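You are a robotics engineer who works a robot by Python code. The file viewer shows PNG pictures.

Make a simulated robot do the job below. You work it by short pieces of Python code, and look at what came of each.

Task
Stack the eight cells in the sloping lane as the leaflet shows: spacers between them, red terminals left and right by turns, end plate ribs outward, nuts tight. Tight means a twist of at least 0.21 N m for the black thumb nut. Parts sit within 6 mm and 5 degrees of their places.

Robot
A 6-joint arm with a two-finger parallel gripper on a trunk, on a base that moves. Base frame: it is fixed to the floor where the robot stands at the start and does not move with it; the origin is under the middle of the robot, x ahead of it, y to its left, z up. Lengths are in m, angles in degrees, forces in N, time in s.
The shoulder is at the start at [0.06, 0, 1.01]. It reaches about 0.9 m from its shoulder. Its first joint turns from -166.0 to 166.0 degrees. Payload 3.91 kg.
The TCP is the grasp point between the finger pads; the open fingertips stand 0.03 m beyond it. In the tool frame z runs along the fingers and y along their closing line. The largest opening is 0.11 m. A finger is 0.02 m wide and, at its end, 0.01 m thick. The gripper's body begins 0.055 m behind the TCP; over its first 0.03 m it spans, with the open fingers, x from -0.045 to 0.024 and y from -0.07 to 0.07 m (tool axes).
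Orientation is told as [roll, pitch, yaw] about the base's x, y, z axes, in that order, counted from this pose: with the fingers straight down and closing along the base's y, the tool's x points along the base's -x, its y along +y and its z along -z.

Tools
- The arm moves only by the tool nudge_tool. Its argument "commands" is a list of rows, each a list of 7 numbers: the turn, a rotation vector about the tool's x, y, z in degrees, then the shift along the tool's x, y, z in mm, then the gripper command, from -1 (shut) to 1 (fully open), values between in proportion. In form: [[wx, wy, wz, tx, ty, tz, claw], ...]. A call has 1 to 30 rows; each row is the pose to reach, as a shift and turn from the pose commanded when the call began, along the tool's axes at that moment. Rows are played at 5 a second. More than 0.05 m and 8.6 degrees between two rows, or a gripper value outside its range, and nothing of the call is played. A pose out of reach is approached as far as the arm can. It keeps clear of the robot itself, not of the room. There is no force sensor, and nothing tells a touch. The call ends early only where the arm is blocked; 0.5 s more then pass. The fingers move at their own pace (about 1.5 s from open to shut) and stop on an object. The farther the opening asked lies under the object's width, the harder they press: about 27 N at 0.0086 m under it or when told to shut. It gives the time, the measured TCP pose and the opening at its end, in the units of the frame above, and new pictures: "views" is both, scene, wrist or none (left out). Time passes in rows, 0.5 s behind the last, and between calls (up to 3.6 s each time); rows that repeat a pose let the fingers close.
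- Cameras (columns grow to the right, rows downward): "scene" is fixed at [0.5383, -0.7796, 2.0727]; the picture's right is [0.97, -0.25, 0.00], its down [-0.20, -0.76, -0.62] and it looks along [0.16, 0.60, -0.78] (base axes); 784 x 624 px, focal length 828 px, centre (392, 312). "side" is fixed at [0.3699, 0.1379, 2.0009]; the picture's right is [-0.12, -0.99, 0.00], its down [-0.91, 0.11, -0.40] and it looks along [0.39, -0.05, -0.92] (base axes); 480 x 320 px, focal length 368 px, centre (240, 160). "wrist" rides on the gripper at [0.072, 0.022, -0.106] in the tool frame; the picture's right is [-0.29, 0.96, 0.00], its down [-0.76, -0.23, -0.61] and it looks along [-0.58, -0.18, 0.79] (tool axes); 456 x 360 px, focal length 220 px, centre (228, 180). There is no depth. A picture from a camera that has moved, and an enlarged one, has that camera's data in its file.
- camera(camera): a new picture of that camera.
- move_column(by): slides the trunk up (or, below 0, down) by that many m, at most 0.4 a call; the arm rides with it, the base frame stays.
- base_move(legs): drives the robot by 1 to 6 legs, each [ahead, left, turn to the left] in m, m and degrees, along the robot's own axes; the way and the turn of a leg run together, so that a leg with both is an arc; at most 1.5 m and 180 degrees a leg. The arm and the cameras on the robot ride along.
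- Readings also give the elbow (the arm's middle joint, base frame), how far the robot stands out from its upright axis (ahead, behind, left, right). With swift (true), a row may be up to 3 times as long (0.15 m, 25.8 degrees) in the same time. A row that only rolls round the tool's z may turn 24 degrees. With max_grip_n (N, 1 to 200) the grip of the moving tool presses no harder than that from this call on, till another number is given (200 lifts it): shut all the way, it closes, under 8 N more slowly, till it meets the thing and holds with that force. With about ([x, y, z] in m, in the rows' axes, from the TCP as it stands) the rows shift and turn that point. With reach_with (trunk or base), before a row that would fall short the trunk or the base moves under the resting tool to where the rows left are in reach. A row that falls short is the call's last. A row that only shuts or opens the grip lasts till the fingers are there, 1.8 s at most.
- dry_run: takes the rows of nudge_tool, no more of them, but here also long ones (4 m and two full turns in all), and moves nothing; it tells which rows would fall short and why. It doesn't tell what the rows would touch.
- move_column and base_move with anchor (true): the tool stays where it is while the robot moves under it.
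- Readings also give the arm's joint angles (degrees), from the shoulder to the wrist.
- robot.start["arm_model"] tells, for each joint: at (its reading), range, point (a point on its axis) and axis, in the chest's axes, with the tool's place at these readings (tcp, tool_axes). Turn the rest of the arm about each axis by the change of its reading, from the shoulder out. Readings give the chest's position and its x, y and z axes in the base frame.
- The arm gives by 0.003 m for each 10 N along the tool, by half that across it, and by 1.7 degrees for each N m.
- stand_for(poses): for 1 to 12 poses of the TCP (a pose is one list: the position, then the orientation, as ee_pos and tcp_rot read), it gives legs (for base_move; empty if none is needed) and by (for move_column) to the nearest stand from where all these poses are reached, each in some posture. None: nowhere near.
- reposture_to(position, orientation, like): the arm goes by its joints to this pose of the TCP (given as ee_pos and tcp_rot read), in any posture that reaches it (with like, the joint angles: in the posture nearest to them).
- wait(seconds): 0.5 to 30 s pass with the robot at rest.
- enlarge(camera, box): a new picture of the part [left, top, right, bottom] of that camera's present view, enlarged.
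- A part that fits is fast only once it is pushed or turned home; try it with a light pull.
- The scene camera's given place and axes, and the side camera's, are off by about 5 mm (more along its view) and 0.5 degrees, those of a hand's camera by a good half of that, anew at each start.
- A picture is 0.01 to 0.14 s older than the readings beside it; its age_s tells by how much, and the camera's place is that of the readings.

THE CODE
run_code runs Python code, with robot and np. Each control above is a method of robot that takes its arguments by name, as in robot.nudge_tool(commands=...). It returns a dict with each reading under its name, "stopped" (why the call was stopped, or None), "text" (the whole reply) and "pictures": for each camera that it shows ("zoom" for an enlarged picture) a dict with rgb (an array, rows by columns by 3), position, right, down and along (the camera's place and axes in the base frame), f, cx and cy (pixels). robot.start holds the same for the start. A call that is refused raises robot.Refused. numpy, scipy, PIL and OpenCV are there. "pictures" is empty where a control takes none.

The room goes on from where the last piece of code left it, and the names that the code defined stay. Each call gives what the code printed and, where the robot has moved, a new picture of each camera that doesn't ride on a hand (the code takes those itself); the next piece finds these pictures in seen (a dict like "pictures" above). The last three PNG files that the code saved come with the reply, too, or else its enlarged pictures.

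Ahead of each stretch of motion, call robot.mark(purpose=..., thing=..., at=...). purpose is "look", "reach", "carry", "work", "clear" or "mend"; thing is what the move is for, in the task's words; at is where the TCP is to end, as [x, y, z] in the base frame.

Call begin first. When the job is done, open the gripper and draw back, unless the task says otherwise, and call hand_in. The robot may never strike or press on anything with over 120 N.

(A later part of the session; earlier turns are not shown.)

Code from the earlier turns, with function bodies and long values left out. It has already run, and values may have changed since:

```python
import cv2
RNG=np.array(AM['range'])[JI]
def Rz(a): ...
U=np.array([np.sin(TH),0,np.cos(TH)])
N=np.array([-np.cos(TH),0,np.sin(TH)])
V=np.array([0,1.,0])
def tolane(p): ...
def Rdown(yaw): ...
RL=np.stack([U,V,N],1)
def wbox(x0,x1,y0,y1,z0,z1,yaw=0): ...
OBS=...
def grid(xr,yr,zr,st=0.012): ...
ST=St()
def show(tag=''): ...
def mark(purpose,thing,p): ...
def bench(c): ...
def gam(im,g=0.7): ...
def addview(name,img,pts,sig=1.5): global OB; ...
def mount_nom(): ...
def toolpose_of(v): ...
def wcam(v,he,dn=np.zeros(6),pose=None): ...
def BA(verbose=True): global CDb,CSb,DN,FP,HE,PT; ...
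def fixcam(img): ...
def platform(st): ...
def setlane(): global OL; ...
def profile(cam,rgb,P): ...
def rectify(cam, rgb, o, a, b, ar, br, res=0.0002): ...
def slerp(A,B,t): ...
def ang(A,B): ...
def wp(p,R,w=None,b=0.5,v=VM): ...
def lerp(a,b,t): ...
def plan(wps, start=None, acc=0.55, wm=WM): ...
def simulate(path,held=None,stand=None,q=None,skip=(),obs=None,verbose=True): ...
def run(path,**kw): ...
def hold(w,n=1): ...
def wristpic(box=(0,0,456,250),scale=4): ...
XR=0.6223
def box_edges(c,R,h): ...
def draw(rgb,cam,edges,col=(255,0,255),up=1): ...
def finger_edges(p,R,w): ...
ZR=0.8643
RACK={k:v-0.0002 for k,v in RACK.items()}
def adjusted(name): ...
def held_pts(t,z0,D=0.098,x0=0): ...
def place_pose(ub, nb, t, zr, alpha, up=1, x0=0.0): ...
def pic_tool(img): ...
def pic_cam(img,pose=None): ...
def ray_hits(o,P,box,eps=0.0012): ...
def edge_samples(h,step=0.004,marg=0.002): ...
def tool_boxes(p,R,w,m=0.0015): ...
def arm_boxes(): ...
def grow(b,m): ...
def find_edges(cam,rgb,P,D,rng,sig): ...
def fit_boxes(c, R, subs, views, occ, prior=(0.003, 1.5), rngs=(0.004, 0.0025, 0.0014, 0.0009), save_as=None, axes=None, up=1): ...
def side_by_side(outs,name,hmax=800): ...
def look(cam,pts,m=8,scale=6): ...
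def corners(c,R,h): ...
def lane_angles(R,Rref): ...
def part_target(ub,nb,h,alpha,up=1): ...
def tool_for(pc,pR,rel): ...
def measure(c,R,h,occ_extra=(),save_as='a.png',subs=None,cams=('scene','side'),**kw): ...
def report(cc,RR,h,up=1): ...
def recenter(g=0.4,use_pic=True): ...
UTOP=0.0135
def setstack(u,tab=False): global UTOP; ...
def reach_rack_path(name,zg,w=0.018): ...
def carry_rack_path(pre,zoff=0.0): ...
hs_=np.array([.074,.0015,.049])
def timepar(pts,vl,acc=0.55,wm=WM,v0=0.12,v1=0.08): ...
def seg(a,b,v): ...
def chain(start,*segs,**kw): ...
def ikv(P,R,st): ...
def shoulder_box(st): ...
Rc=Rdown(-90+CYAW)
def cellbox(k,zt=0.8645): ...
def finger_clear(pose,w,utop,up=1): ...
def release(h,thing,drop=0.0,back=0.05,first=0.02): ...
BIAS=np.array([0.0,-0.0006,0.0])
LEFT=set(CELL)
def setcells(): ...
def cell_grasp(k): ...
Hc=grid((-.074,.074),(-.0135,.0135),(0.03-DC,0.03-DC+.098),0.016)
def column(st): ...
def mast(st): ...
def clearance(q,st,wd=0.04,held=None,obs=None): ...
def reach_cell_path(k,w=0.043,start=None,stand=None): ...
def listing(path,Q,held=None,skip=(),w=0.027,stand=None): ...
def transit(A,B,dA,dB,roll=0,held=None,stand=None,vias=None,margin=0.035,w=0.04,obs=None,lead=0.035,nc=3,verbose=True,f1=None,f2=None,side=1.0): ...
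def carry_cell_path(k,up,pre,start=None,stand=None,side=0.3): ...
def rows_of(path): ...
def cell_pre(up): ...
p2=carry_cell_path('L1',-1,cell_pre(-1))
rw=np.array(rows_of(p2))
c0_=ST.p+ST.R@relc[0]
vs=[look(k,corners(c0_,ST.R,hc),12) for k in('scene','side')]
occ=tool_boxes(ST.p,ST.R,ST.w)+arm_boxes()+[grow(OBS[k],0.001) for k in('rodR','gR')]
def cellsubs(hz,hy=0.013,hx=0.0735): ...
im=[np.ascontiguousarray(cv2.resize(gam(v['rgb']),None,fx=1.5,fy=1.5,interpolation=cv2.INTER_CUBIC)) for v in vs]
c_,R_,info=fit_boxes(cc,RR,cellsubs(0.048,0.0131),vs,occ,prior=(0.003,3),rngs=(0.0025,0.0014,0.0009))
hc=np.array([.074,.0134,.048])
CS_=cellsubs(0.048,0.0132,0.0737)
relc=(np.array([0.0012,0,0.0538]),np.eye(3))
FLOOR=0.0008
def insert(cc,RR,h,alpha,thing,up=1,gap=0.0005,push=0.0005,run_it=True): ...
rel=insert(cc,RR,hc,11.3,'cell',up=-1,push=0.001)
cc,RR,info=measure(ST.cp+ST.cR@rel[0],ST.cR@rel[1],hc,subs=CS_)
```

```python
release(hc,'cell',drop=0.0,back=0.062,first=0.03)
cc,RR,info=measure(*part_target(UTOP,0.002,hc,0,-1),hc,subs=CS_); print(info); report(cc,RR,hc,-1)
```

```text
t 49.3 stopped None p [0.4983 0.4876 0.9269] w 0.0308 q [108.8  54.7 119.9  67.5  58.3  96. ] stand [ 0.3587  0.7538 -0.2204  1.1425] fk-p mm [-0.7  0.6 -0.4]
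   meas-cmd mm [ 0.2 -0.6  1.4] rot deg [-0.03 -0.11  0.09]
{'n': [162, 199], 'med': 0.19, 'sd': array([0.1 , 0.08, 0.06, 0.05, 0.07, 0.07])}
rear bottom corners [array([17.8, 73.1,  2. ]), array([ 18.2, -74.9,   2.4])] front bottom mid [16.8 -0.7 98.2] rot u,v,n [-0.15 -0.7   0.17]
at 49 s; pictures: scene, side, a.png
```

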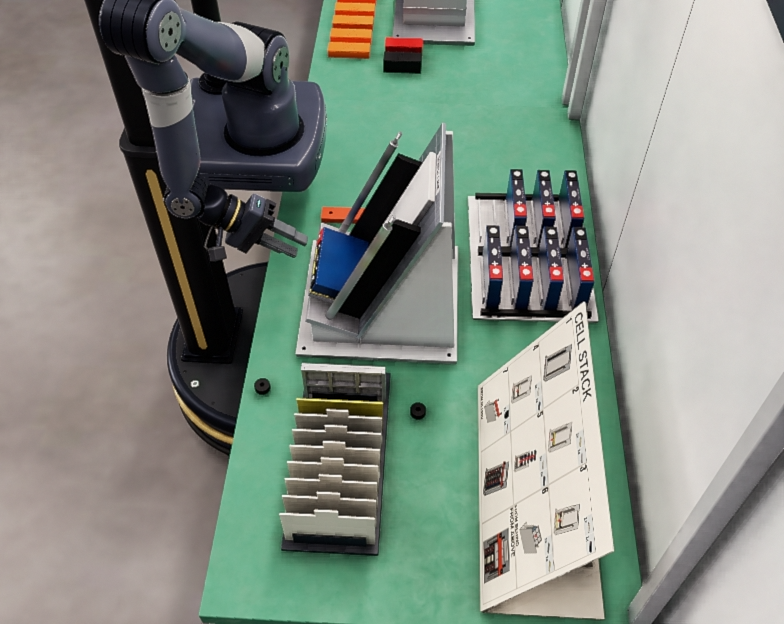

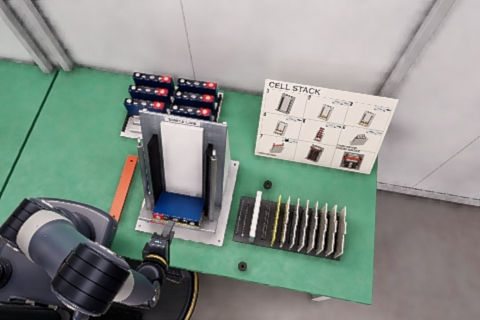

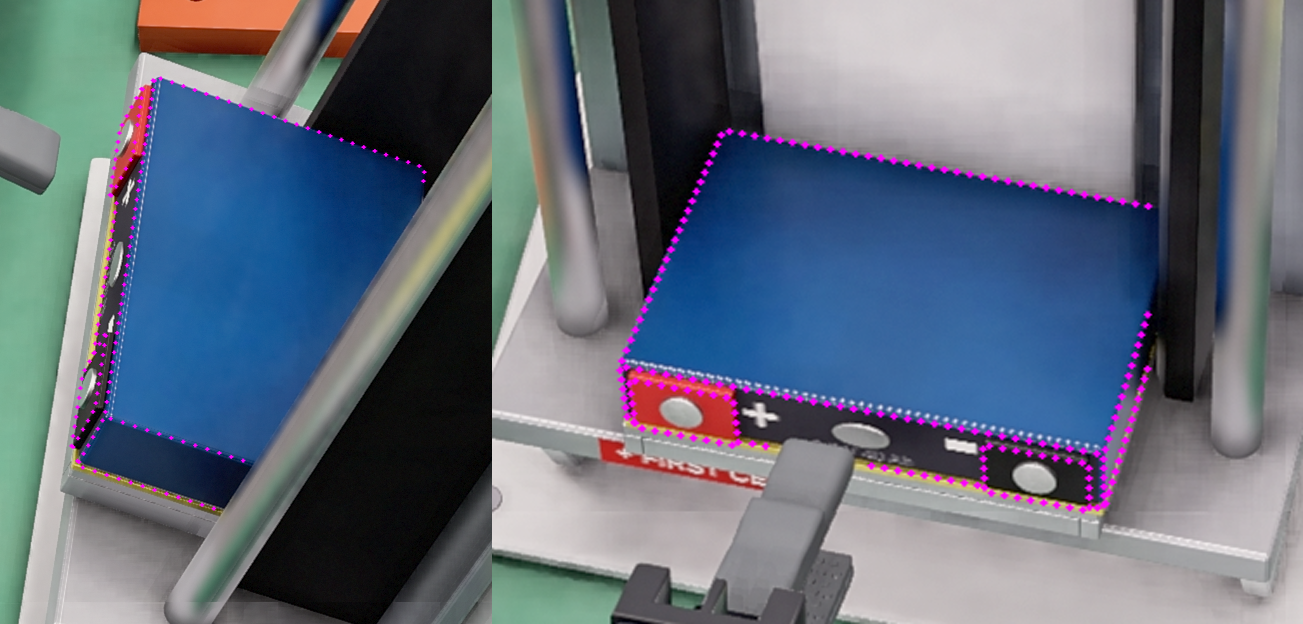

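```python
setstack(0.0168+0.027)
RLEFT={'e2','y2','s1','s2','s3','s4','s5','s6','s7'}
def setrack(excl=None):
    OBS.pop('rack',None);OBS.pop('tabs',None)
    L_=[k for k in RLEFT if k!=excl]; S_=[RACK[k] for k in L_ if k[0]=='s']
    OBS['rackbase']=wbox(.535,.71,-.05,.305,.76,.795)
    for k in('e2','y2'):
        OBS.pop(k,None)
        if k in L_: t=.007 if k=='e2' else .0015; OBS[k]=wbox(.548,.697,RACK[k]-t,RACK[k]+t,.76,.865)
    if S_: OBS['rack']=wbox(.548,.697,min(S_)-.0015,max(S_)+.0015,.76,.865); OBS['tabs']=wbox(.604,.641,min(S_)-.0015,max(S_)+.0015,.76,.883)
setrack()
DS=0.014; ZT=ZR+0.018
SS_=[((0,0,0),(.074,.0015,.049)),((0,0,-.058),(.018,.0015,.009))]
rels=(np.array([0,0,0.03-DS+0.018+0.049]),np.eye(3))
Hs=np.vstack([grid((-.074,.074),(0,0.001),(rels[0][2]-.049,rels[0][2]+.049),0.016)])
def reach_rack_path(name,zg,w=0.018,start=None,stand=None,Rg=None,roll=0):
    g=np.array([XR,RACK[name],zg]); Rg=Rdown(0) if Rg is None else Rg; A=start or (ST.cp,ST.cR,ST.cw); B=(g+[0,0,0.055],Rg,w)
    d0=-V+0.3*N
    T=transit(A,B,d0/np.linalg.norm(d0),(0,0,-1),w=max(w,A[2]),stand=stand,lead=0.025,roll=roll)
    return chain(A,T,seg(B,(g+[0,0,0.028],Rg,w),0.02),seg((g+[0,0,0.028],Rg,w),(g,Rg,w),0.013)),g
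def carry_rack_path(name,pre,held,start=None,stand=None,roll=0,w=0.003):
    A0=start or (ST.cp,ST.cR,0.0); A=(A0[0]+[0,0,0.048],A0[1],0.0); pp,pR=pre; B=(pp-pR@[0,0,0.02]+0.003*U,pR,0.0); dB=pR[:,2]*0.9+V*0.3-U*0.2
    vias=[[A[0][0]-0.03,A[0][1]+0.02,max(1.04,0.6*1.04+0.4*B[0][2])],[B[0][0]+0.0,0.5*(A[0][1]+0.49)+0.02,max(1.04,B[0][2]+0.01)],[B[0][0]-0.04,0.45,B[0][2]+0.04]]
    T=transit(A,B,(0,0,1),dB/np.linalg.norm(dB),held=held,vias=vias,w=w,stand=stand,lead=0.025,roll=roll,margin=0.03)
    return chain(A0,seg(A0,A,0.028),T,seg(B,(pp,pR,0.0),0.016),acc=0.45)
def shut(path): return path+[(path[-1][0],path[-1][1],path[-1][2]),(path[-1][0],path[-1][1],0.0)]
recenter(0.4)
path,g=reach_rack_path('s1',ZT+0.03-DS); Q=simulate(path[:-3]); listing(path,Q,w=0.018)
pre=tool_for(*part_target(UTOP+0.009,0.054,hs_,4),rels)
setrack('s1'); p2=carry_rack_path('s1',pre,Hs,start=(g,Rdown(0),0.)); Q2=simulate(p2,Hs,q=Q[-1],skip=('rackbase',)); listing(p2,Q2,Hs,w=0.003)
```

```text
vias [[0.073, 0.75, 0.728], [1.145, -0.117, 1.368], [-0.602, 0.87, 0.395]] f [0.07 0.01 0.   0.25 0.5  0.75] length 2.408 cost 2667.5 side tilt 12
54 rows; q min [71. 43. 28.  0. 27. 93.] max [160. 103. 119.  67.  93. 289.] step [ 9.  7. 15.  8. 12. 18.] end [ 71.  71.  39.   0.  70. 289.]
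  JOINT LIMIT
  clear {'upper': (-0.066, 'column', 35), 'elbow': (0.028, 'column', 35), 'body': (0.047, 'platform', 4), 'fing': (0.027, 'tabs', 53)}
[0.483 0.487 0.921] [112.  56. 119.  65.  58.  96.] ('fing', (0.042, 'stack'))
[0.447 0.503 0.906] [119.  59. 118.  59.  58.  94.] ('upper', (0.054, 'column'))
[0.408 0.524 0.89 ] [128.  62. 116.  51.  57.  93.] ('upper', (0.03, 'column'))
[0.369 0.544 0.875] [136.  64. 113.  43.  57.  94.] ('upper', (0.006, 'column'))
[0.347 0.544 0.878] [139.  63. 111.  40.  59.  97.] ('upper', (-0.003, 'column'))
[0.377 0.515 0.9  ] [132.  59. 113.  46.  60.  99.] ('upper', (0.02, 'column'))
[0.408 0.487 0.921] [124.  55. 114.  52.  61. 103.] ('upper', (0.042, 'column'))
[0.439 0.46  0.941] [117.  51. 114.  57.  62. 108.] ('upper', (0.062, 'column'))
[0.471 0.432 0.962] [110.  48. 112.  61.  62. 114.] ('fing', (0.074, 'stack'))
[0.503 0.404 0.982] [103.  46. 109.  64.  63. 120.] ('fing', (0.064, 'stack'))
[0.534 0.376 1.002] [ 98.  44. 106.  66.  63. 127.] ('fing', (0.071, 'rodR'))
[0.566 0.347 1.021] [ 93.  43. 101.  67.  63. 134.] ('fing', (0.054, 'rodR'))
[0.597 0.318 1.041] [ 88.  43.  95.  67.  63. 141.] ('fing', (0.057, 'rodR'))
[0.627 0.289 1.061] [ 85.  44.  88.  66.  63. 148.] ('fing', (0.077, 'rodR'))
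[0.657 0.258 1.08 ] [ 82.  46.  80.  64.  63. 155.] ('fing', (0.106, 'rodR'))
[0.685 0.225 1.098] [ 79.  49.  70.  62.  65. 163.] ('upper', (0.108, 'mast'))
[0.686 0.191 1.105] [ 80.  53.  61.  61.  68. 166.] ('upper', (0.108, 'mast'))
[0.646 0.201 1.084] [ 84.  53.  65.  61.  69. 160.] ('upper', (0.108, 'mast'))
[0.606 0.216 1.064] [ 88.  53.  70.  61.  70. 154.] ('upper', (0.108, 'mast'))
[0.568 0.232 1.043] [ 92.  53.  75.  61.  71. 148.] ('upper', (0.108, 'mast'))
[0.53  0.25  1.022] [ 96.  53.  78.  60.  72. 142.] ('upper', (0.105, 'column'))
[0.492 0.268 1.001] [101.  55.  81.  58.  73. 137.] ('upper', (0.097, 'column'))
[0.455 0.287 0.981] [106.  56.  83.  56.  73. 132.] ('upper', (0.087, 'column'))
[0.417 0.305 0.96 ] [111.  58.  84.  54.  74. 128.] ('upper', (0.076, 'column'))
[0.38  0.324 0.939] [116.  61.  84.  51.  75. 125.] ('upper', (0.064, 'column'))
[0.343 0.343 0.918] [121.  64.  83.  47.  75. 122.] ('upper', (0.051, 'column'))
[0.306 0.363 0.897] [126.  67.  81.  44.  76. 119.] ('upper', (0.037, 'column'))
[0.269 0.382 0.876] [131.  70.  78.  41.  77. 117.] ('upper', (0.023, 'column'))
[0.232 0.402 0.855] [135.  73.  75.  37.  78. 116.] ('upper', (0.009, 'column'))
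[0.195 0.421 0.833] [140.  77.  70.  34.  80. 115.] ('upper', (-0.005, 'column'))
[0.158 0.441 0.812] [144.  81.  64.  31.  82. 115.] ('upper', (-0.018, 'column'))
[0.122 0.46  0.79 ] [148.  85.  58.  28.  84. 115.] ('upper', (-0.031, 'column'))
[0.086 0.479 0.768] [152.  90.  50.  25.  87. 116.] ('upper', (-0.043, 'column'))
[0.049 0.499 0.745] [156.  95.  41.  23.  90. 118.] ('upper', (-0.053, 'column'))
[0.014 0.517 0.721] [159. 101.  30.  22.  93. 121.] ('upper', (-0.06, 'column'))
[-0.005  0.525  0.703] [160. 103.  28.  22.  89. 126.] ('upper', (-0.066, 'column'))
[0.014 0.512 0.706] [159.  96.  41.  24.  77. 131.] ('upper', (-0.059, 'column'))
[0.051 0.489 0.719] [155.  89.  56.  27.  65. 136.] ('upper', (-0.051, 'column'))
[0.089 0.466 0.734] [150.  83.  67.  31.  55. 140.] ('upper', (-0.037, 'column'))
[0.127 0.443 0.75 ] [145.  79.  76.  35.  48. 145.] ('upper', (-0.02, 'column'))
[0.164 0.42  0.766] [139.  74.  83.  39.  41. 150.] ('upper', (-0.002, 'column'))
[0.202 0.398 0.782] [132.  71.  88.  43.  36. 156.] ('upper', (0.018, 'column'))
[0.24  0.375 0.799] [126.  67.  91.  45.  32. 164.] ('upper', (0.038, 'column'))
[0.277 0.353 0.815] [119.  64.  93.  44.  29. 175.] ('upper', (0.057, 'column'))
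[0.315 0.33  0.832] [111.  61.  94.  40.  27. 189.] ('upper', (0.074, 'column'))
[0.352 0.308 0.848] [105.  59.  93.  33.  27. 206.] ('fing', (0.085, 'table'))
[0.39  0.285 0.864] [ 98.  57.  90.  24.  29. 224.] ('fing', (0.079, 'table'))
[0.428 0.263 0.881] [ 92.  57.  86.  16.  32. 240.] ('fing', (0.088, 'table'))
[0.465 0.241 0.897] [ 87.  57.  80.  10.  38. 254.] ('fing', (0.068, 'e2'))
[0.503 0.218 0.913] [ 82.  58.  73.   6.  44. 265.] ('fing', (0.039, 'e2'))
[0.541 0.196 0.928] [ 78.  60.  65.   3.  52. 274.] ('fing', (0.035, 'y2'))
[0.579 0.173 0.943] [ 75.  64.  54.   1.  60. 281.] ('fing', (0.034, 'tabs'))
[0.614 0.152 0.954] [ 72.  68.  42.   0.  69. 287.] ('fing', (0.041, 'tabs'))
[0.622 0.148 0.94 ] [ 71.  71.  39.   0.  70. 289.] ('fing', (0.027, 'tabs'))
vias [[0.564, 0.136, 1.132], [0.507, 0.293, 1.018], [0.479, 0.386, 1.057]] f [0.03 0.49 0.79 0.25 0.5  0.75] length 0.522 cost 6.6 side tilt 13
20 rows; q min [ 71.  40.  39.   0.  65. 277.] max [116.  73. 119.  63.  84. 298.] step [5. 5. 7. 5. 5. 6.] end [113.  54. 119.  63.  65. 277.]
  JOINT LIMIT
  clear {'fing': (0.019, 'tabs', 0), 'held': (0.01, 'stack', 19)}
[0.622 0.148 0.913] [ 71.  73.  39.   0.  67. 289.] ('held', (-0.014, 'rackbase'))
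[0.622 0.148 0.94 ] [ 71.  71.  39.   0.  70. 289.] ('held', (0.013, 'rackbase'))
[0.618 0.147 0.972] [ 72.  68.  39.   0.  73. 288.] ('held', (0.027, 'y2'))
[0.603 0.148 1.014] [ 73.  64.  39.   1.  77. 288.] ('held', (0.029, 'y2'))
[0.584 0.154 1.054] [ 75.  61.  40.   3.  82. 288.] ('held', (0.056, 'tabs'))
[0.561 0.173 1.078] [ 79.  56.  44.   8.  84. 290.] ('held', (0.08, 'y2'))
[0.547 0.196 1.077] [ 81.  53.  50.  12.  83. 293.] ('held', (0.081, 'e2'))
[0.535 0.22  1.069] [ 84.  51.  57.  17.  81. 295.] ('held', (0.074, 'e2'))
[0.525 0.245 1.059] [ 86.  49.  64.  21.  79. 296.] ('held', (0.074, 'e2'))
[0.516 0.269 1.048] [ 89.  47.  71.  26.  77. 297.] ('held', (0.073, 'foot'))
[0.508 0.294 1.041] [ 91.  46.  77.  31.  76. 297.] ('held', (0.051, 'stack'))
[0.5   0.318 1.038] [ 94.  44.  83.  35.  75. 297.] ('held', (0.031, 'stack'))
[0.492 0.342 1.037] [ 97.  42.  89.  39.  74. 298.] ('held', (0.031, 'stack'))
[0.485 0.368 1.036] [100.  41.  95.  44.  74. 297.] ('held', (0.034, 'rodR'))
[0.476 0.395 1.03 ] [104.  40. 101.  48.  74. 296.] ('held', (0.033, 'rodR'))
[0.468 0.425 1.015] [109.  42. 107.  51.  72. 293.] ('held', (0.033, 'rodR'))
[0.461 0.457 0.992] [113.  45. 113.  55.  70. 288.] ('held', (0.029, 'stack'))
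[0.464 0.483 0.967] [116.  50. 117.  58.  68. 282.] ('held', (0.018, 'stack'))
[0.476 0.488 0.955] [115.  52. 119.  61.  66. 279.] ('held', (0.013, 'stack'))
[0.485 0.488 0.948] [113.  54. 119.  63.  65. 277.] ('held', (0.01, 'stack'))
at 49 s; pictures: none, as the robot has not moved
```

```python
setrack()
path,g=reach_rack_path('s1',ZT+0.03-DS,Rg=Rdown(180)); Q=simulate(path[:-3]); listing(path,Q,w=0.018)
pre=tool_for(*part_target(UTOP+0.009,0.054,hs_,4,-1),rels)
setrack('s1'); p2=carry_rack_path('s1',pre,Hs,start=(g,Rdown(180),0.)); Q2=simulate(p2,Hs,q=Q[-1],skip=('rackbase',))
```

```text
vias [[0.512, 0.384, 0.953], [0.555, 0.305, 0.956], [0.59, 0.227, 0.965]] f [0.25 0.5  0.75 0.25 0.5  0.75] length 0.379 cost 3.4 side tilt 12
15 rows; q min [71. 50. 39.  0. 59. 99.] max [108.  71. 117.  66.  71. 117.] step [4. 4. 7. 5. 2. 5.] end [ 71.  71.  39.   0.  70. 109.]
  clear {'fing': (0.026, 'tabs', 14)}
[0.497 0.471 0.929] [108.  54. 117.  66.  59.  99.] ('fing', (0.035, 'stack'))
[0.5   0.44  0.936] [104.  52. 111.  61.  59. 104.] ('fing', (0.036, 'stack'))
[0.507 0.413 0.943] [100.  50. 106.  56.  59. 108.] ('fing', (0.035, 'stack'))
[0.515 0.388 0.948] [ 96.  50. 101.  51.  60. 111.] ('fing', (0.037, 'stack'))
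[0.525 0.364 0.952] [ 93.  50.  95.  46.  60. 113.] ('fing', (0.048, 'stack'))
[0.537 0.339 0.954] [ 89.  51.  90.  40.  60. 115.] ('fing', (0.054, 'rodR'))
[0.549 0.315 0.956] [ 86.  52.  84.  35.  61. 116.] ('fing', (0.059, 'rodR'))
[0.56  0.291 0.958] [ 83.  53.  78.  30.  62. 117.] ('fing', (0.065, 'e2'))
[0.572 0.266 0.961] [ 81.  55.  72.  24.  64. 117.] ('fing', (0.061, 'e2'))
[0.582 0.242 0.964] [ 79.  57.  65.  19.  66. 117.] ('fing', (0.064, 'e2'))
[0.593 0.218 0.967] [ 76.  60.  59.  14.  68. 116.] ('fing', (0.073, 'e2'))
[0.603 0.194 0.97 ] [ 74.  62.  52.   9.  70. 114.] ('fing', (0.063, 'tabs'))
[0.613 0.169 0.971] [ 73.  65.  45.   4.  71. 111.] ('fing', (0.057, 'tabs'))
[0.622 0.149 0.96 ] [ 71.  69.  39.   0.  71. 109.] ('fing', (0.047, 'tabs'))
[0.622 0.148 0.939] [ 71.  71.  39.   0.  70. 109.] ('fing', (0.026, 'tabs'))
vias [[0.577, 0.142, 1.149], [0.523, 0.288, 1.019], [0.483, 0.382, 1.066]] f [0.05 0.45 0.75 0.25 0.5  0.75] length 0.532 cost 6.9 side tilt 13
20 rows; q min [71. 40. 39.  0. 65. 97.] max [116.  73. 119.  63.  85. 118.] step [5. 5. 8. 5. 5. 6.] end [113.  54. 119.  63.  65.  97.]
  clear {'fing': (0.019, 'tabs', 0), 'held': (0.009, 'stack', 19)}
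at 49 s; pictures: none, as the robot has not moved
```

```python
def guard(Q):
    assert Q is not None and not((Q<RNG[:,0]+2).any() or (Q>RNG[:,1]-2).any()),'limits'
guard(Q); guard(Q2)
mark('reach','spacer',g); run(shut(path))
assert 0.0008<ST.w<0.0045
RLEFT.discard('s1'); setrack()
mark('carry','spacer',tool_for(*part_target(UTOP,0.001,hs_,2,-1),rels)[0]); run(p2)
cc,RR,info=measure(ST.p+ST.R@rels[0],ST.R,hs_,subs=SS_); print(info); report(cc,RR,hs_,-1); print('in tool',ST.R.T@(cc-ST.p),lane_angles(RR,ST.R))
```

```text
t 54.3 stopped None p [0.6198 0.1472 0.8979] w 0.0018 q [ 71.3  74.4  39.7  -0.3  65.9 108.6] stand [ 0.3599  0.7519 -0.2204  1.1431] fk-p mm [1.1 0.  2.4]
   meas-cmd mm [-2.5 -0.6 -0.4] rot deg [ 0.   0.2 -0.2]
 t 59.4 stopped None p [0.4835 0.4879 0.9476] w 0.0018 q [113.5  53.8 119.   63.4  64.8  97.2] stand [ 0.3595  0.753  -0.2204  1.1428] fk-p mm [ 0.6 -0.4  0.3]
   meas-cmd mm [-2.   0.3 -0.4] rot deg [ 0.    0.05 -0.3 ]
{'n': [172, 176], 'med': 0.27, 'sd': array([0.15, 0.09, 0.12, 0.06, 0.07, 0.07])}
rear bottom corners [array([52. , 73. , 56.4]), array([ 51.6, -75. ,  56.8])] front bottom mid [ 59.8  -0.8 154.3] rot u,v,n [-0.16  4.68 -0.16]
in tool [ 0.0008 -0.0007  0.0821] [ 0.1   0.63 -0.03]
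at 59 s; pictures: scene, side, a.png
```

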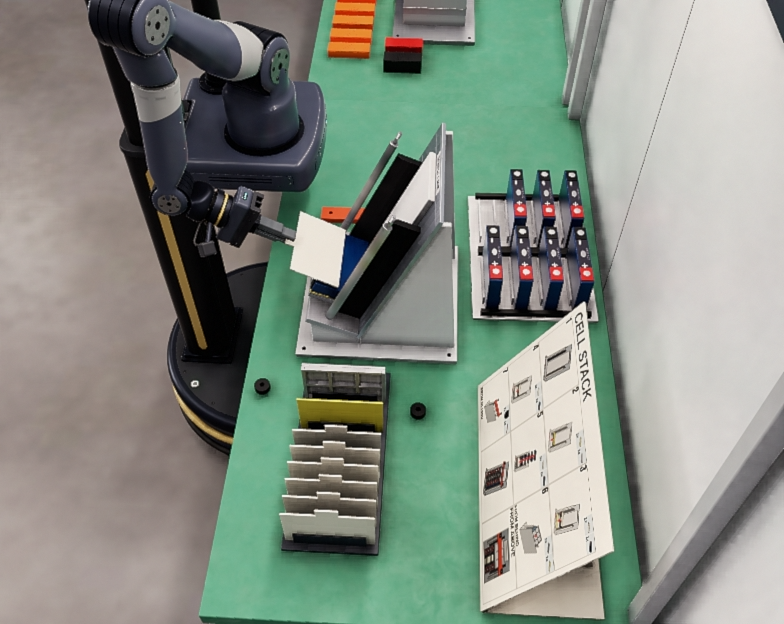

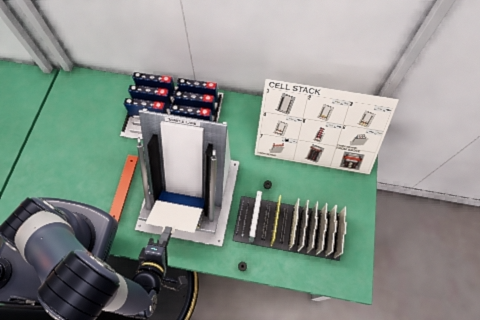

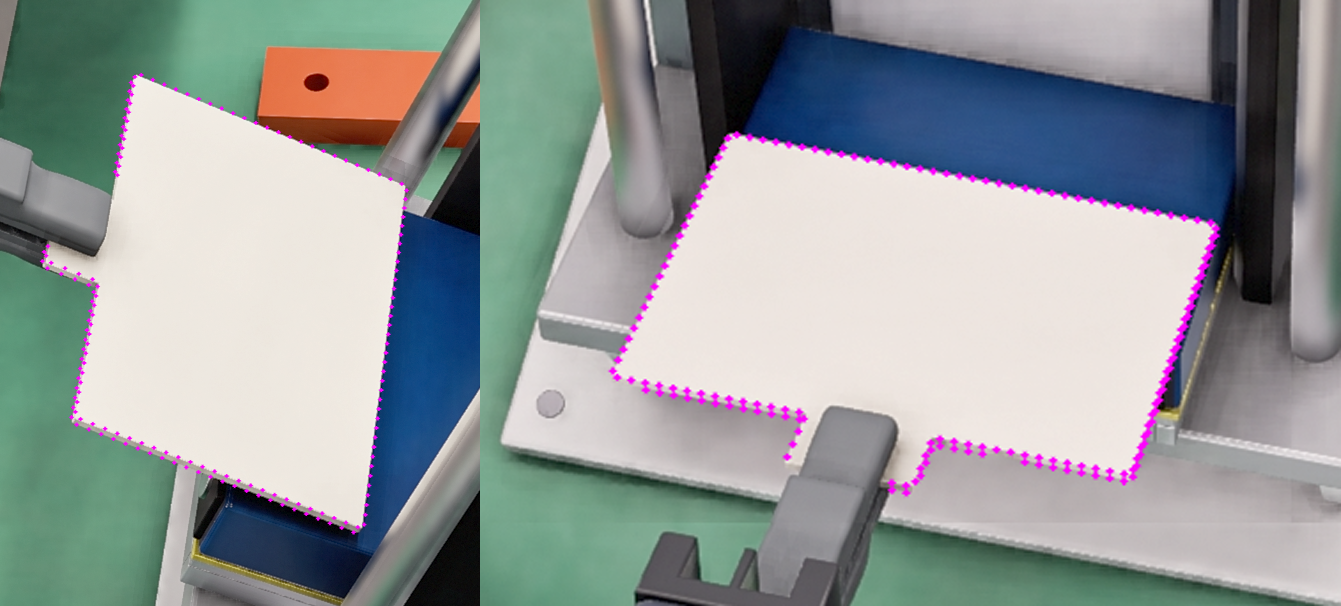

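```python
def release(h,thing,drop=0.0,back=0.05,first=0.02,extra=0.0045,v=0.008):
    w=2*h[1]+extra; out=ST.cp+N*back-U*drop
    mark('clear',thing,out)
    run(hold(w)+plan([wp(ST.cp+N*first-U*drop,ST.cR,w,b=0.1,v=v),wp(out,ST.cR,w,v=0.02)],start=(ST.cp,ST.cR,w)))
def put_spacer(cc,RR,up):
    insert(cc,RR,hs_,2.0,'spacer',up=up,gap=0.001,push=0.0)
    release(hs_,'spacer',back=0.036,first=0.015,extra=0.009,v=0.014)
    c_,R_,info=measure(*part_target(UTOP,0.001,hs_,0,up),hs_,subs=SS_); print(info); report(c_,R_,hs_,up)
    return tolane(c_)[0]+0.0015
ut=put_spacer(cc,RR,-1); print('top',ut,'expected',UTOP+0.003)
setstack(UTOP+0.003,tab=True)
def reach_cell_path(k,w=0.043,start=None,stand=None,roll=0,Rg=None):
    Rg=Rc if Rg is None else Rg
    g=cell_grasp(k); A=start or (ST.cp,ST.cR,ST.cw); B=(g+[0,0,0.075],Rg,w)
    vias=[[A[0][0]+0.06,0.50,max(1.1,A[0][2]+0.08)],[0.76,0.60,1.26],[g[0]-0.03,g[1]+0.02,1.14]] if k[0]=='L' else [[A[0][0]+0.06,0.5,max(1.13,A[0][2]+0.08)],[0.74,0.54,1.26],[g[0]-0.01,g[1],1.17]]
    T=transit(A,B,(U*0.9+N*0.3),(0,0,-1),vias=vias,w=w,stand=stand,roll=roll)
    return chain(A,T,seg(B,(g+[0,0,0.035],Rg,w),0.024),seg((g+[0,0,0.035],Rg,w),(g,Rg,w),0.016)),g
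recenter(0.4)
path,g=reach_cell_path('L2',roll=-180); Q=simulate(path[:-4]); rw=np.array(rows_of(path)); print(len(path),np.linalg.norm(rw[:,:3],axis=1).max())
p2=carry_cell_path('L2',1,cell_pre(1),start=(g,Rc,0.0)); Q2=simulate(p2,Hc,q=Q[-1],skip=('L2','tray'))
```

```text
finger over stack ([np.float64(-7.2), np.float64(-11.9)], [np.float64(102.6), np.float64(129.7)])
 t 61.0 stopped None p [0.5297 0.4878 0.9142] w 0.0018 q [105.4  62.2 118.1  74.4  64.3  89.5] stand [ 0.3596  0.7529 -0.2258  1.1428] fk-p mm [ 0.4 -0.8  0.4]
   meas-cmd mm [-0.9  0.2  0.7] rot deg [-0.02  0.03  0.08]
 t 62.4 stopped None p [0.4974 0.4877 0.9282] w 0.0118 q [111.9  59.2 117.6  66.4  65.6  93. ] stand [ 0.3594  0.753  -0.2204  1.1428] fk-p mm [-0.9  0.4  0.9]
   meas-cmd mm [-0.4  0.   0. ] rot deg [-0.12  0.03 -0.02]
{'n': [131, 162], 'med': 0.16, 'sd': array([0.1 , 0.07, 0.07, 0.05, 0.08, 0.05])}
rear bottom corners [array([44.2, 74.3,  1. ]), array([ 43.8, -73.7,   1.1])] front bottom mid [43.6  0.3 99.1] rot u,v,n [-0.04 -0.21 -0.16]
top 0.04681405740009703 expected 0.0468
vias [[0.571, 0.512, 1.105], [0.748, 0.594, 1.226], [0.874, 0.655, 1.129]] f [0.28 0.42 0.69 0.24 0.51 0.75] length 0.756 cost 12.7 side tilt 38
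25 rows; q min [ 4. -4. 72.  0. 43. 84.] max [111.  55. 129.  67.  66. 123.] step [8. 9. 5. 6. 3. 6.] end [ 4. 55. 72.  0. 53. 84.]
  clear {'elbow': (0.047, 'mast', 10), 'fing': (0.024, 'stacktabs', 0)}
29 180.80420979200125
vias [[0.878, 0.786, 1.146], [0.752, 0.51, 1.295], [0.547, 0.467, 1.187]] f [0.3  0.56 0.75 0.25 0.5  0.75] length 0.898 cost 10.1 side tilt 0
24 rows; q min [  3.  -2.  71.   0.  47. -79.] max [107.  62. 124.  70.  67.  86.] step [10. 11.  5.  6.  6. 13.] end [103.  47. 123.  70.  59. -79.]
  clear {'fing': (0.033, 'L3', 0), 'held': (0.01, 'gR', 23)}
at 62 s; pictures: scene, side, a.png
```

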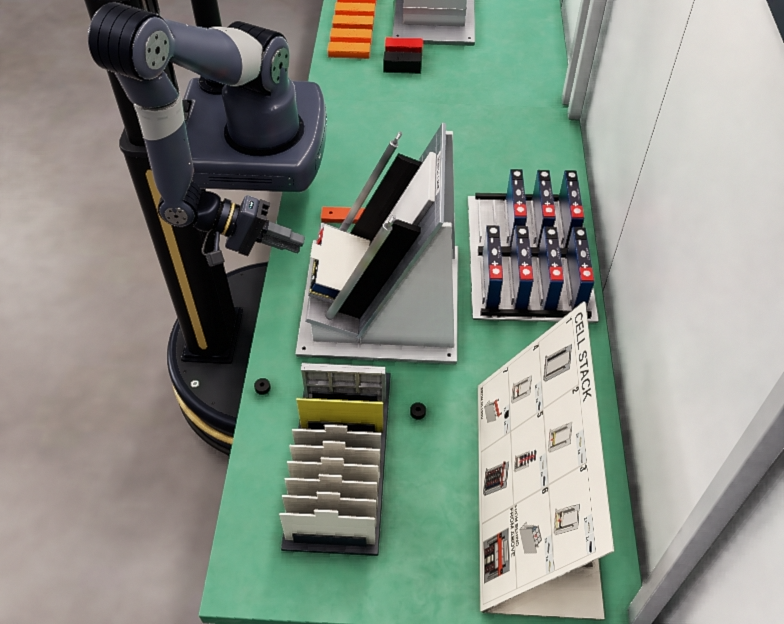

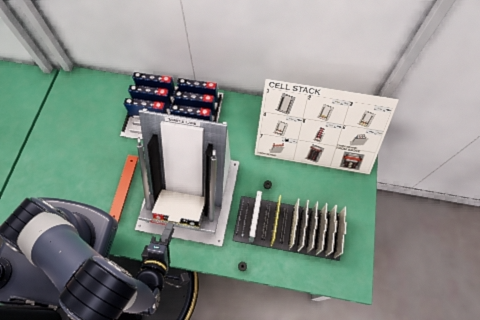

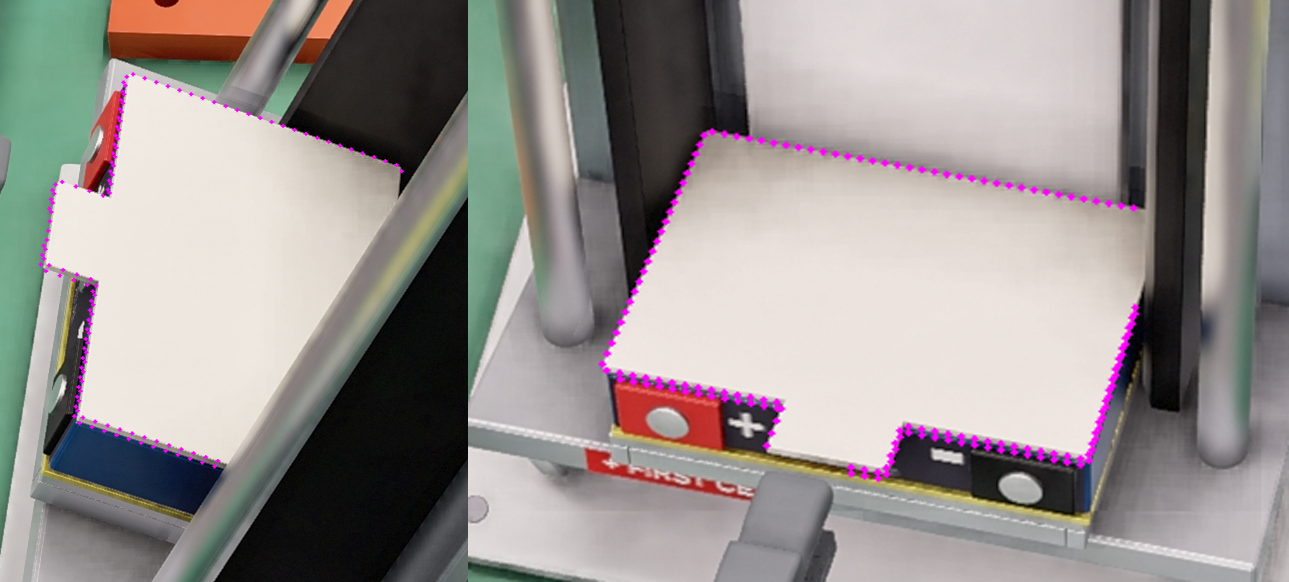

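```python
def reach_cell_paths(k,w=0.043,start=None,stand=None,roll=0,Rg=None):
    Rg=Rc if Rg is None else Rg
    g=cell_grasp(k); A=start or (ST.cp,ST.cR,ST.cw); RB=Rg@Rz(np.radians(-np.sign(roll)*3.0)); B=(g+[0,0,0.075 if not roll else 0.065],RB,w)
    vias=[[A[0][0]+0.06,0.50,max(1.1,A[0][2]+0.08)],[0.76,0.60,1.26],[g[0]-0.03,g[1]+0.02,1.14]] if k[0]=='L' else [[A[0][0]+0.06,0.5,max(1.13,A[0][2]+0.08)],[0.74,0.54,1.26],[g[0]-0.01,g[1],1.17]]
    T=transit(A,B,(U*0.9+N*0.3),(0,0,-1),vias=vias,w=w,stand=stand,roll=roll); M=(g+[0,0,0.035],Rg,w); G=(g,Rg,w)
    if not roll: return [shut(chain(A,T,seg(B,M,0.024),seg(M,G,0.016)))],g
    return [chain(A,T),shut(chain(B,seg(B,M,0.024),seg(M,G,0.016)))],g
def runs(paths):
    for p in paths:
        assert len(p)<=30 and np.linalg.norm(np.array(rows_of(p))[:,:3],axis=1).max()<179.6,(len(p))
        run(p)
paths,g=reach_cell_paths('L2',roll=-180); Q=simulate(paths[0]); guard(Q)
mark('reach','cell',g); runs(paths)
assert 0.025<ST.w<0.028
guard(Q2); mark('carry','cell',tool_for(*part_target(UTOP,0.005,hc,11,1),relc)[0]); runs([p2]); LEFT.discard('L2'); setcells()
def measure_cell(up):
    cc,RR,info=measure(ST.p+ST.R@relc[0],ST.R,hc,subs=CS_,prior=(0.003,2),rngs=(0.005,0.003,0.002,0.0014,0.0009)); print(info); report(cc,RR,hc,up)
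    print('in tool',ST.R.T@(cc-ST.p),lane_angles(RR,ST.R)); return cc,RR
cc,RR=measure_cell(1)
```

```text
vias [[0.57, 0.513, 1.103], [0.752, 0.589, 1.23], [0.871, 0.661, 1.123]] f [0.29 0.43 0.69 0.24 0.5  0.75] length 0.764 cost 12.7 side tilt 38
26 rows; q min [ 4. -4. 72.  0. 42. 87.] max [111.  56. 130.  67.  66. 126.] step [8. 9. 5. 6. 3. 6.] end [ 4. 56. 72.  0. 52. 87.]
  clear {'elbow': (0.048, 'mast', 10), 'fing': (0.024, 'stacktabs', 0)}
 t 68.7 stopped None p [0.9489 0.7092 0.9358] w 0.0434 q [ 4.7 55.7 72.4 -0.3 51.8 86.9] stand [ 0.3599  0.7552 -0.2204  1.1424] fk-p mm [-0.9 -0.5  0.6]
   meas-cmd mm [-0.3 -0.6 -0.2] rot deg [-0.3   0.01  0.09]
 t 70.6 stopped None p [0.9481 0.708  0.8702] w 0.0268 q [ 4.6 63.3 71.3 -0.4 45.5 84.4] stand [ 0.36    0.7549 -0.2331  1.1424] fk-p mm [-0.5  1.   0.3]
   meas-cmd mm [-1.1 -1.8 -0.8] rot deg [-0.3   0.09 -0.21]
 t 76.8 stopped None p [0.5248 0.4856 0.963 ] w 0.0268 q [103.6  46.8 123.1  70.1  58.8 -78.6] stand [ 0.3602  0.7535 -0.2204  1.1429] fk-p mm [-0.4  0.9 -0.1]
   meas-cmd mm [ 0.4 -0.7  0.6] rot deg [-0.1  -0.05 -0.1 ]
{'n': [198, 207], 'med': 0.17, 'sd': array([0.1 , 0.07, 0.05, 0.04, 0.06, 0.07])}
rear bottom corners [array([61.2, 73. , 60. ]), array([ 61.7, -75. ,  59.2])] front bottom mid [ 80.   -1.4 153.8] rot u,v,n [ 0.31 11.14  0.22]
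in tool [ 0.0009 -0.0004  0.0525] [0.46 1.19 0.14]
at 77 s; pictures: scene, side, a.png
```

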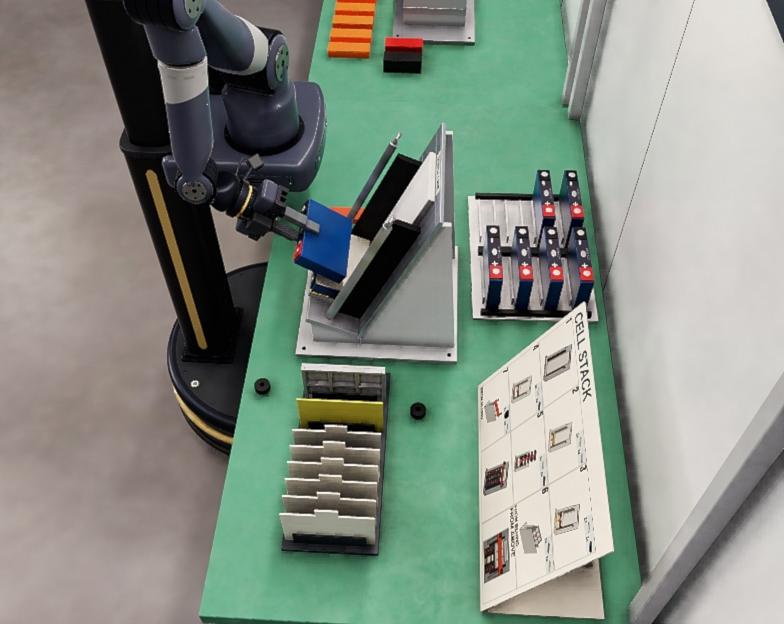

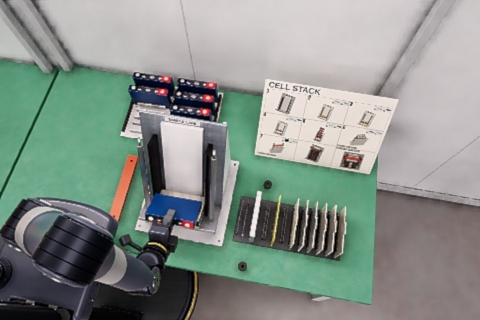

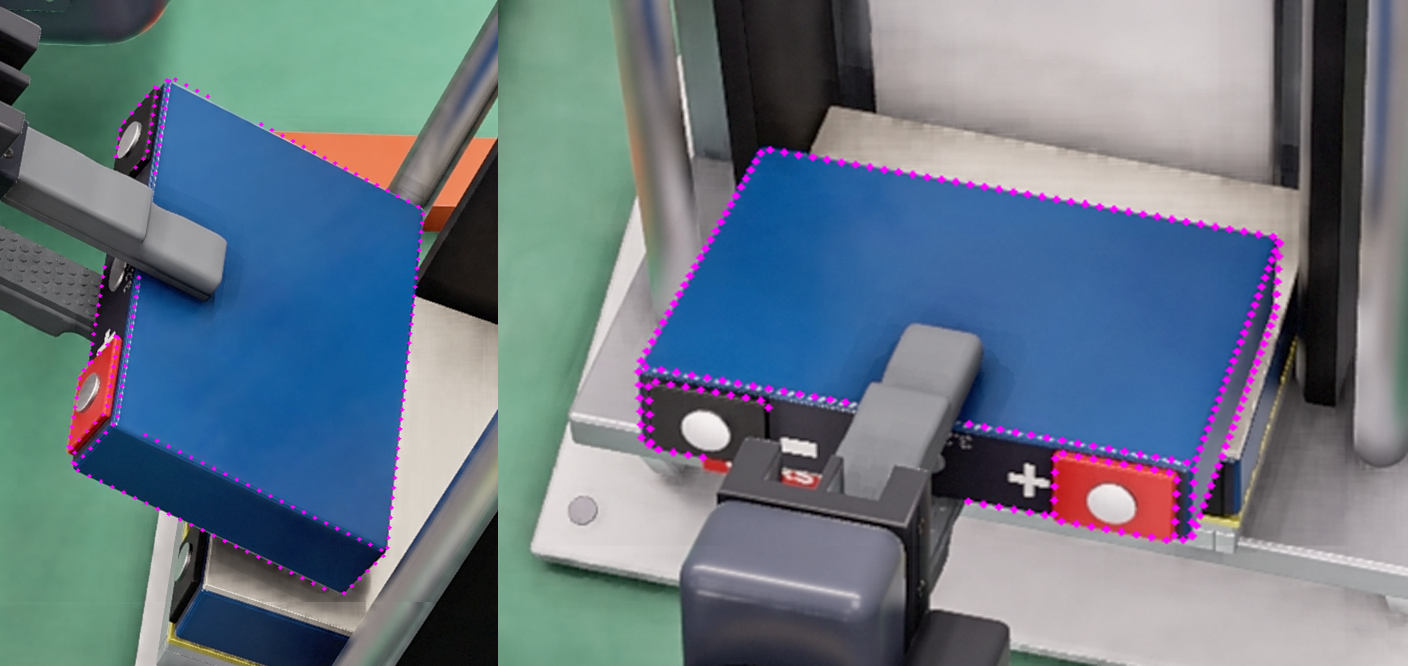

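```python
def auto_alpha(cc,RR,h,up,need=2.2,a0=9.0):
    rel=(ST.cR.T@(cc-ST.cp),ST.cR.T@RR)
    for a in np.arange(a0,16,0.1):
        fin=tool_for(*part_target(UTOP+0.0005,0.005,h,a,up),rel)
        if min(finger_clear(fin,2*h[1]+0.0045,UTOP,up)[0])>=need: return float(a)
def check_sheet_below(up=1):
    pass
def put_cell(cc,RR,up):
    a=auto_alpha(cc,RR,hc,up); print('alpha',round(a,1))
    insert(cc,RR,hc,a,'cell',up=up,push=0.0005)
    fc=finger_clear((ST.p,ST.R),0.0313,UTOP,up); print(fc); assert min(fc[0])>0.3
    release(hc,'cell',drop=0.0,back=0.066,first=0.03)
    c_,R_,info=measure(*part_target(UTOP,0.002,hc,0,up),hc,subs=CS_); print(info); report(c_,R_,hc,up)
put_cell(cc,RR,1); setstack(UTOP+0.027)
```

```text
alpha 11.5
finger over stack ([np.float64(2.5), np.float64(2.2)], [np.float64(78.8), np.float64(106.3)])
 t 78.5 stopped None p [0.5642 0.4867 0.9288] w 0.0269 q [ 94.7  53.8 122.9  83.7  55.9 -86.4] stand [ 0.3585  0.7531 -0.2385  1.1424] fk-p mm [ 0.5 -0.8 -0.2]
   meas-cmd mm [-4.1 -0.5  0.9] rot deg [-0.14 -0.21 -0.22]
([np.float64(1.8), np.float64(1.3)], [np.float64(82.8), np.float64(110.3)])
 t 80.6 stopped None p [0.5084 0.4887 0.9542] w 0.0309 q [106.7  48.3 122.4  67.7  58.6 -79.8] stand [ 0.3589  0.7534 -0.2204  1.1424] fk-p mm [-1.  -1.   0.2]
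   meas-cmd mm [ 0.3  1.5 -0.7] rot deg [-0.23 -0.01  0.18]
{'n': [163, 201], 'med': 0.2, 'sd': array([0.1 , 0.08, 0.06, 0.05, 0.08, 0.06])}
rear bottom corners [array([47.6, 73.3,  2. ]), array([ 48.1, -74.7,   2.3])] front bottom mid [46.8 -0.5 98.2] rot u,v,n [-0.12 -0.61  0.21]
at 81 s; pictures: scene, side, a.png
```

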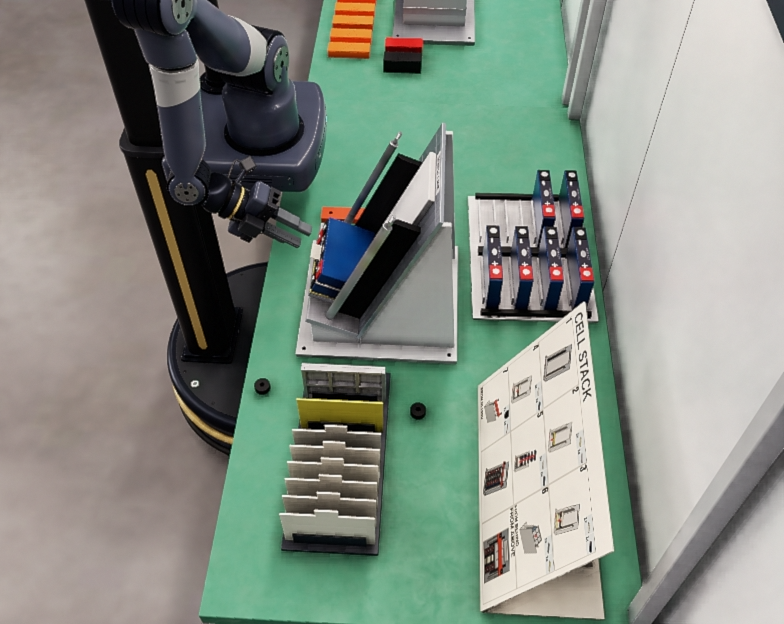

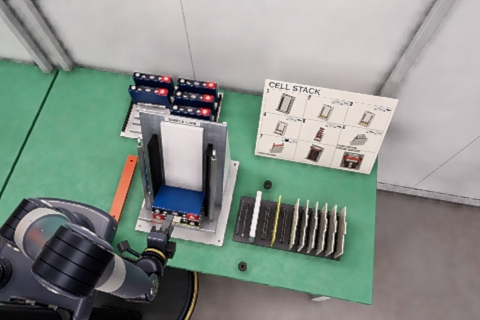

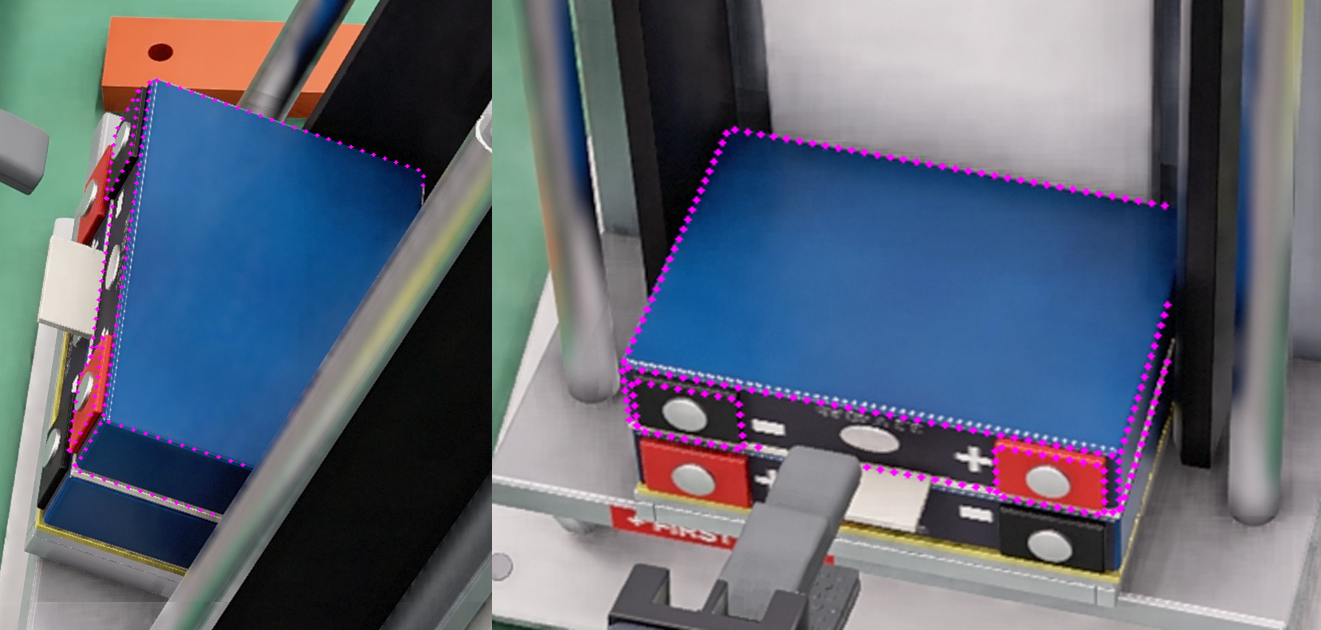

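```python
def put_cell(cc,RR,up):
    a=auto_alpha(cc,RR,hc,up,need=2.6); print('alpha',round(a,1))
    insert(cc,RR,hc,a,'cell',up=up,push=-0.001)
    fc=finger_clear((ST.p,ST.R),0.0313,UTOP,up); print(fc); assert min(fc[0])>0.3
    release(hc,'cell',drop=0.0,back=0.066,first=0.03)
    c_,R_,info=measure(*part_target(UTOP,0.002,hc,0,up),hc,subs=CS_); print(info); report(c_,R_,hc,up)
def okpath(path,Q,held=None,skip=(),w=0.02,lim=0.015,tail=3,head=2,stand=None):
    guard(Q); ob={a:b for a,b in OBS.items() if a not in skip}
    m=min(min(v[0] for v in clearance(q,stand or ST.stand,w,held,ob).values()) for q in Q[head:len(Q)-tail]); assert m>=lim,('clearance',m)
def measure_spacer(up):
    cc,RR,info=measure(ST.p+ST.R@rels[0],ST.R,hs_,subs=SS_,save_as=None); print(info); report(cc,RR,hs_,up)
    d=ST.R.T@(cc-ST.p)-rels[0]; print('in tool off',np.round(d*1000,1),lane_angles(RR,ST.R)); assert np.abs(d).max()<0.004 and ang(RR,ST.R)<2.5 and info['med']<0.4
    return cc,RR
def spacer_here(name,up):
    Rg=Rdown(0 if up>0 else 180); recenter(0.4); setrack()
    path,g=reach_rack_path(name,ZT+0.03-DS,Rg=Rg); Q=simulate(path[:-3]); okpath(path,Q,tail=0,head=0)
    pre=tool_for(*part_target(UTOP+0.009,0.054,hs_,4,up),rels)
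    setrack(name); p2=carry_rack_path(name,pre,Hs,start=(g,Rg,0.)); Q2=simulate(p2,Hs,q=Q[-1],skip=('rackbase',)); okpath(p2,Q2,Hs,w=0.003)
    mark('reach','spacer',g); runs([shut(path)]); assert 0.0008<ST.w<0.0045
    RLEFT.discard(name); setrack()
    mark('carry','spacer',tool_for(*part_target(UTOP,0.001,hs_,2,up),rels)[0]); runs([p2])
    cc,RR=measure_spacer(up)
    ut=put_spacer(cc,RR,up); print('top',ut,'expected',UTOP+0.003); setstack(UTOP+0.003,tab=True)
spacer_here('s2',1)
```

```text
vias [[0.494, 0.389, 0.994], [0.557, 0.29, 0.968], [0.585, 0.202, 0.964]] f [0.25 0.5  0.75 0.25 0.5  0.75] length 0.409 cost 3.7 side tilt 12
15 rows; q min [ 72.  45.  27.   0.  59. -76.] max [106.  77. 119.  65.  78. -61.] step [4. 5. 9. 6. 3. 5.] end [ 72.  77.  27.   0.  76. -72.]
  clear {'fing': (0.026, 'tabs', 14)}
vias [[0.559, 0.131, 1.089], [0.51, 0.285, 1.038], [0.489, 0.387, 1.093]] f [0.25 0.5  0.75 0.25 0.5  0.75] length 0.511 cost 4.9 side tilt 13
18 rows; q min [ 72.  36.  27.   0.  66. -79.] max [114.  79. 121.  64.  88. -60.] step [ 4.  5. 11.  5.  5.  6.] end [111.  48. 121.  64.  66. -79.]
  clear {'fing': (0.019, 'tabs', 0), 'held': (0.01, 'stack', 17)}
 t 85.7 stopped None p [0.6202 0.1162 0.8976] w 0.0017 q [ 72.3  81.2  25.5   0.2  73.7 -72.4] stand [ 0.3596  0.7531 -0.2204  1.1434] fk-p mm [0.3 0.8 0.9]
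   meas-cmd mm [-2.1 -1.6 -0.7] rot deg [ 0.5 -0.1 -0.1]
 t 90.4 stopped None p [0.4953 0.4879 0.9763] w 0.0017 q [111.3  48.1 121.1  64.   66.2 -79.1] stand [ 0.3598  0.7528 -0.2204  1.1429] fk-p mm [ 1.  -1.  -0.3]
   meas-cmd mm [-2.4  0.3  1. ] rot deg [-0.1  -0.15 -0.2 ]
{'n': [172, 181], 'med': 0.26, 'sd': array([0.17, 0.1 , 0.13, 0.07, 0.07, 0.08])}
rear bottom corners [array([83. , 72.5, 57.8]), array([ 82.4, -75.5,  57.8])] front bottom mid [ 90.3  -1.5 155.5] rot u,v,n [-0.02  4.45 -0.23]
in tool off [-1.5  0.1 -1.2] [ 0.2   0.6  -0.24]
finger over stack ([np.float64(-7.6), np.float64(-12.2)], [np.float64(101.4), np.float64(128.5)])
 t 92.1 stopped None p [0.5415 0.4879 0.9398] w 0.0017 q [102.9  56.8 120.9  76.   64.7 -87.8] stand [ 0.3597  0.7529 -0.2258  1.1429] fk-p mm [ 1.  -0.5  1.2]
   meas-cmd mm [-2.3 -0.6 -0.2] rot deg [ 0.1   0.1  -0.31]
 t 93.6 stopped None p [0.5098 0.4874 0.9542] w 0.0117 q [109.2  53.9 120.2  68.2  66.3 -84.1] stand [ 0.3599  0.7527 -0.2204  1.1429] fk-p mm [ 1.3 -0.5  1. ]
   meas-cmd mm [-1.2 -1.1 -0.5] rot deg [ 0.1   0.1  -0.21]
{'n': [125, 162], 'med': 0.16, 'sd': array([0.1 , 0.07, 0.08, 0.05, 0.08, 0.05])}
rear bottom corners [array([74.1, 73.8,  1. ]), array([ 73.6, -74.2,   1.1])] front bottom mid [73.6 -0.1 99.1] rot u,v,n [-0.04 -0.17 -0.19]
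top 0.07673283027313932 expected 0.07680000000000001
at 94 s; pictures: scene, side, a.png
```

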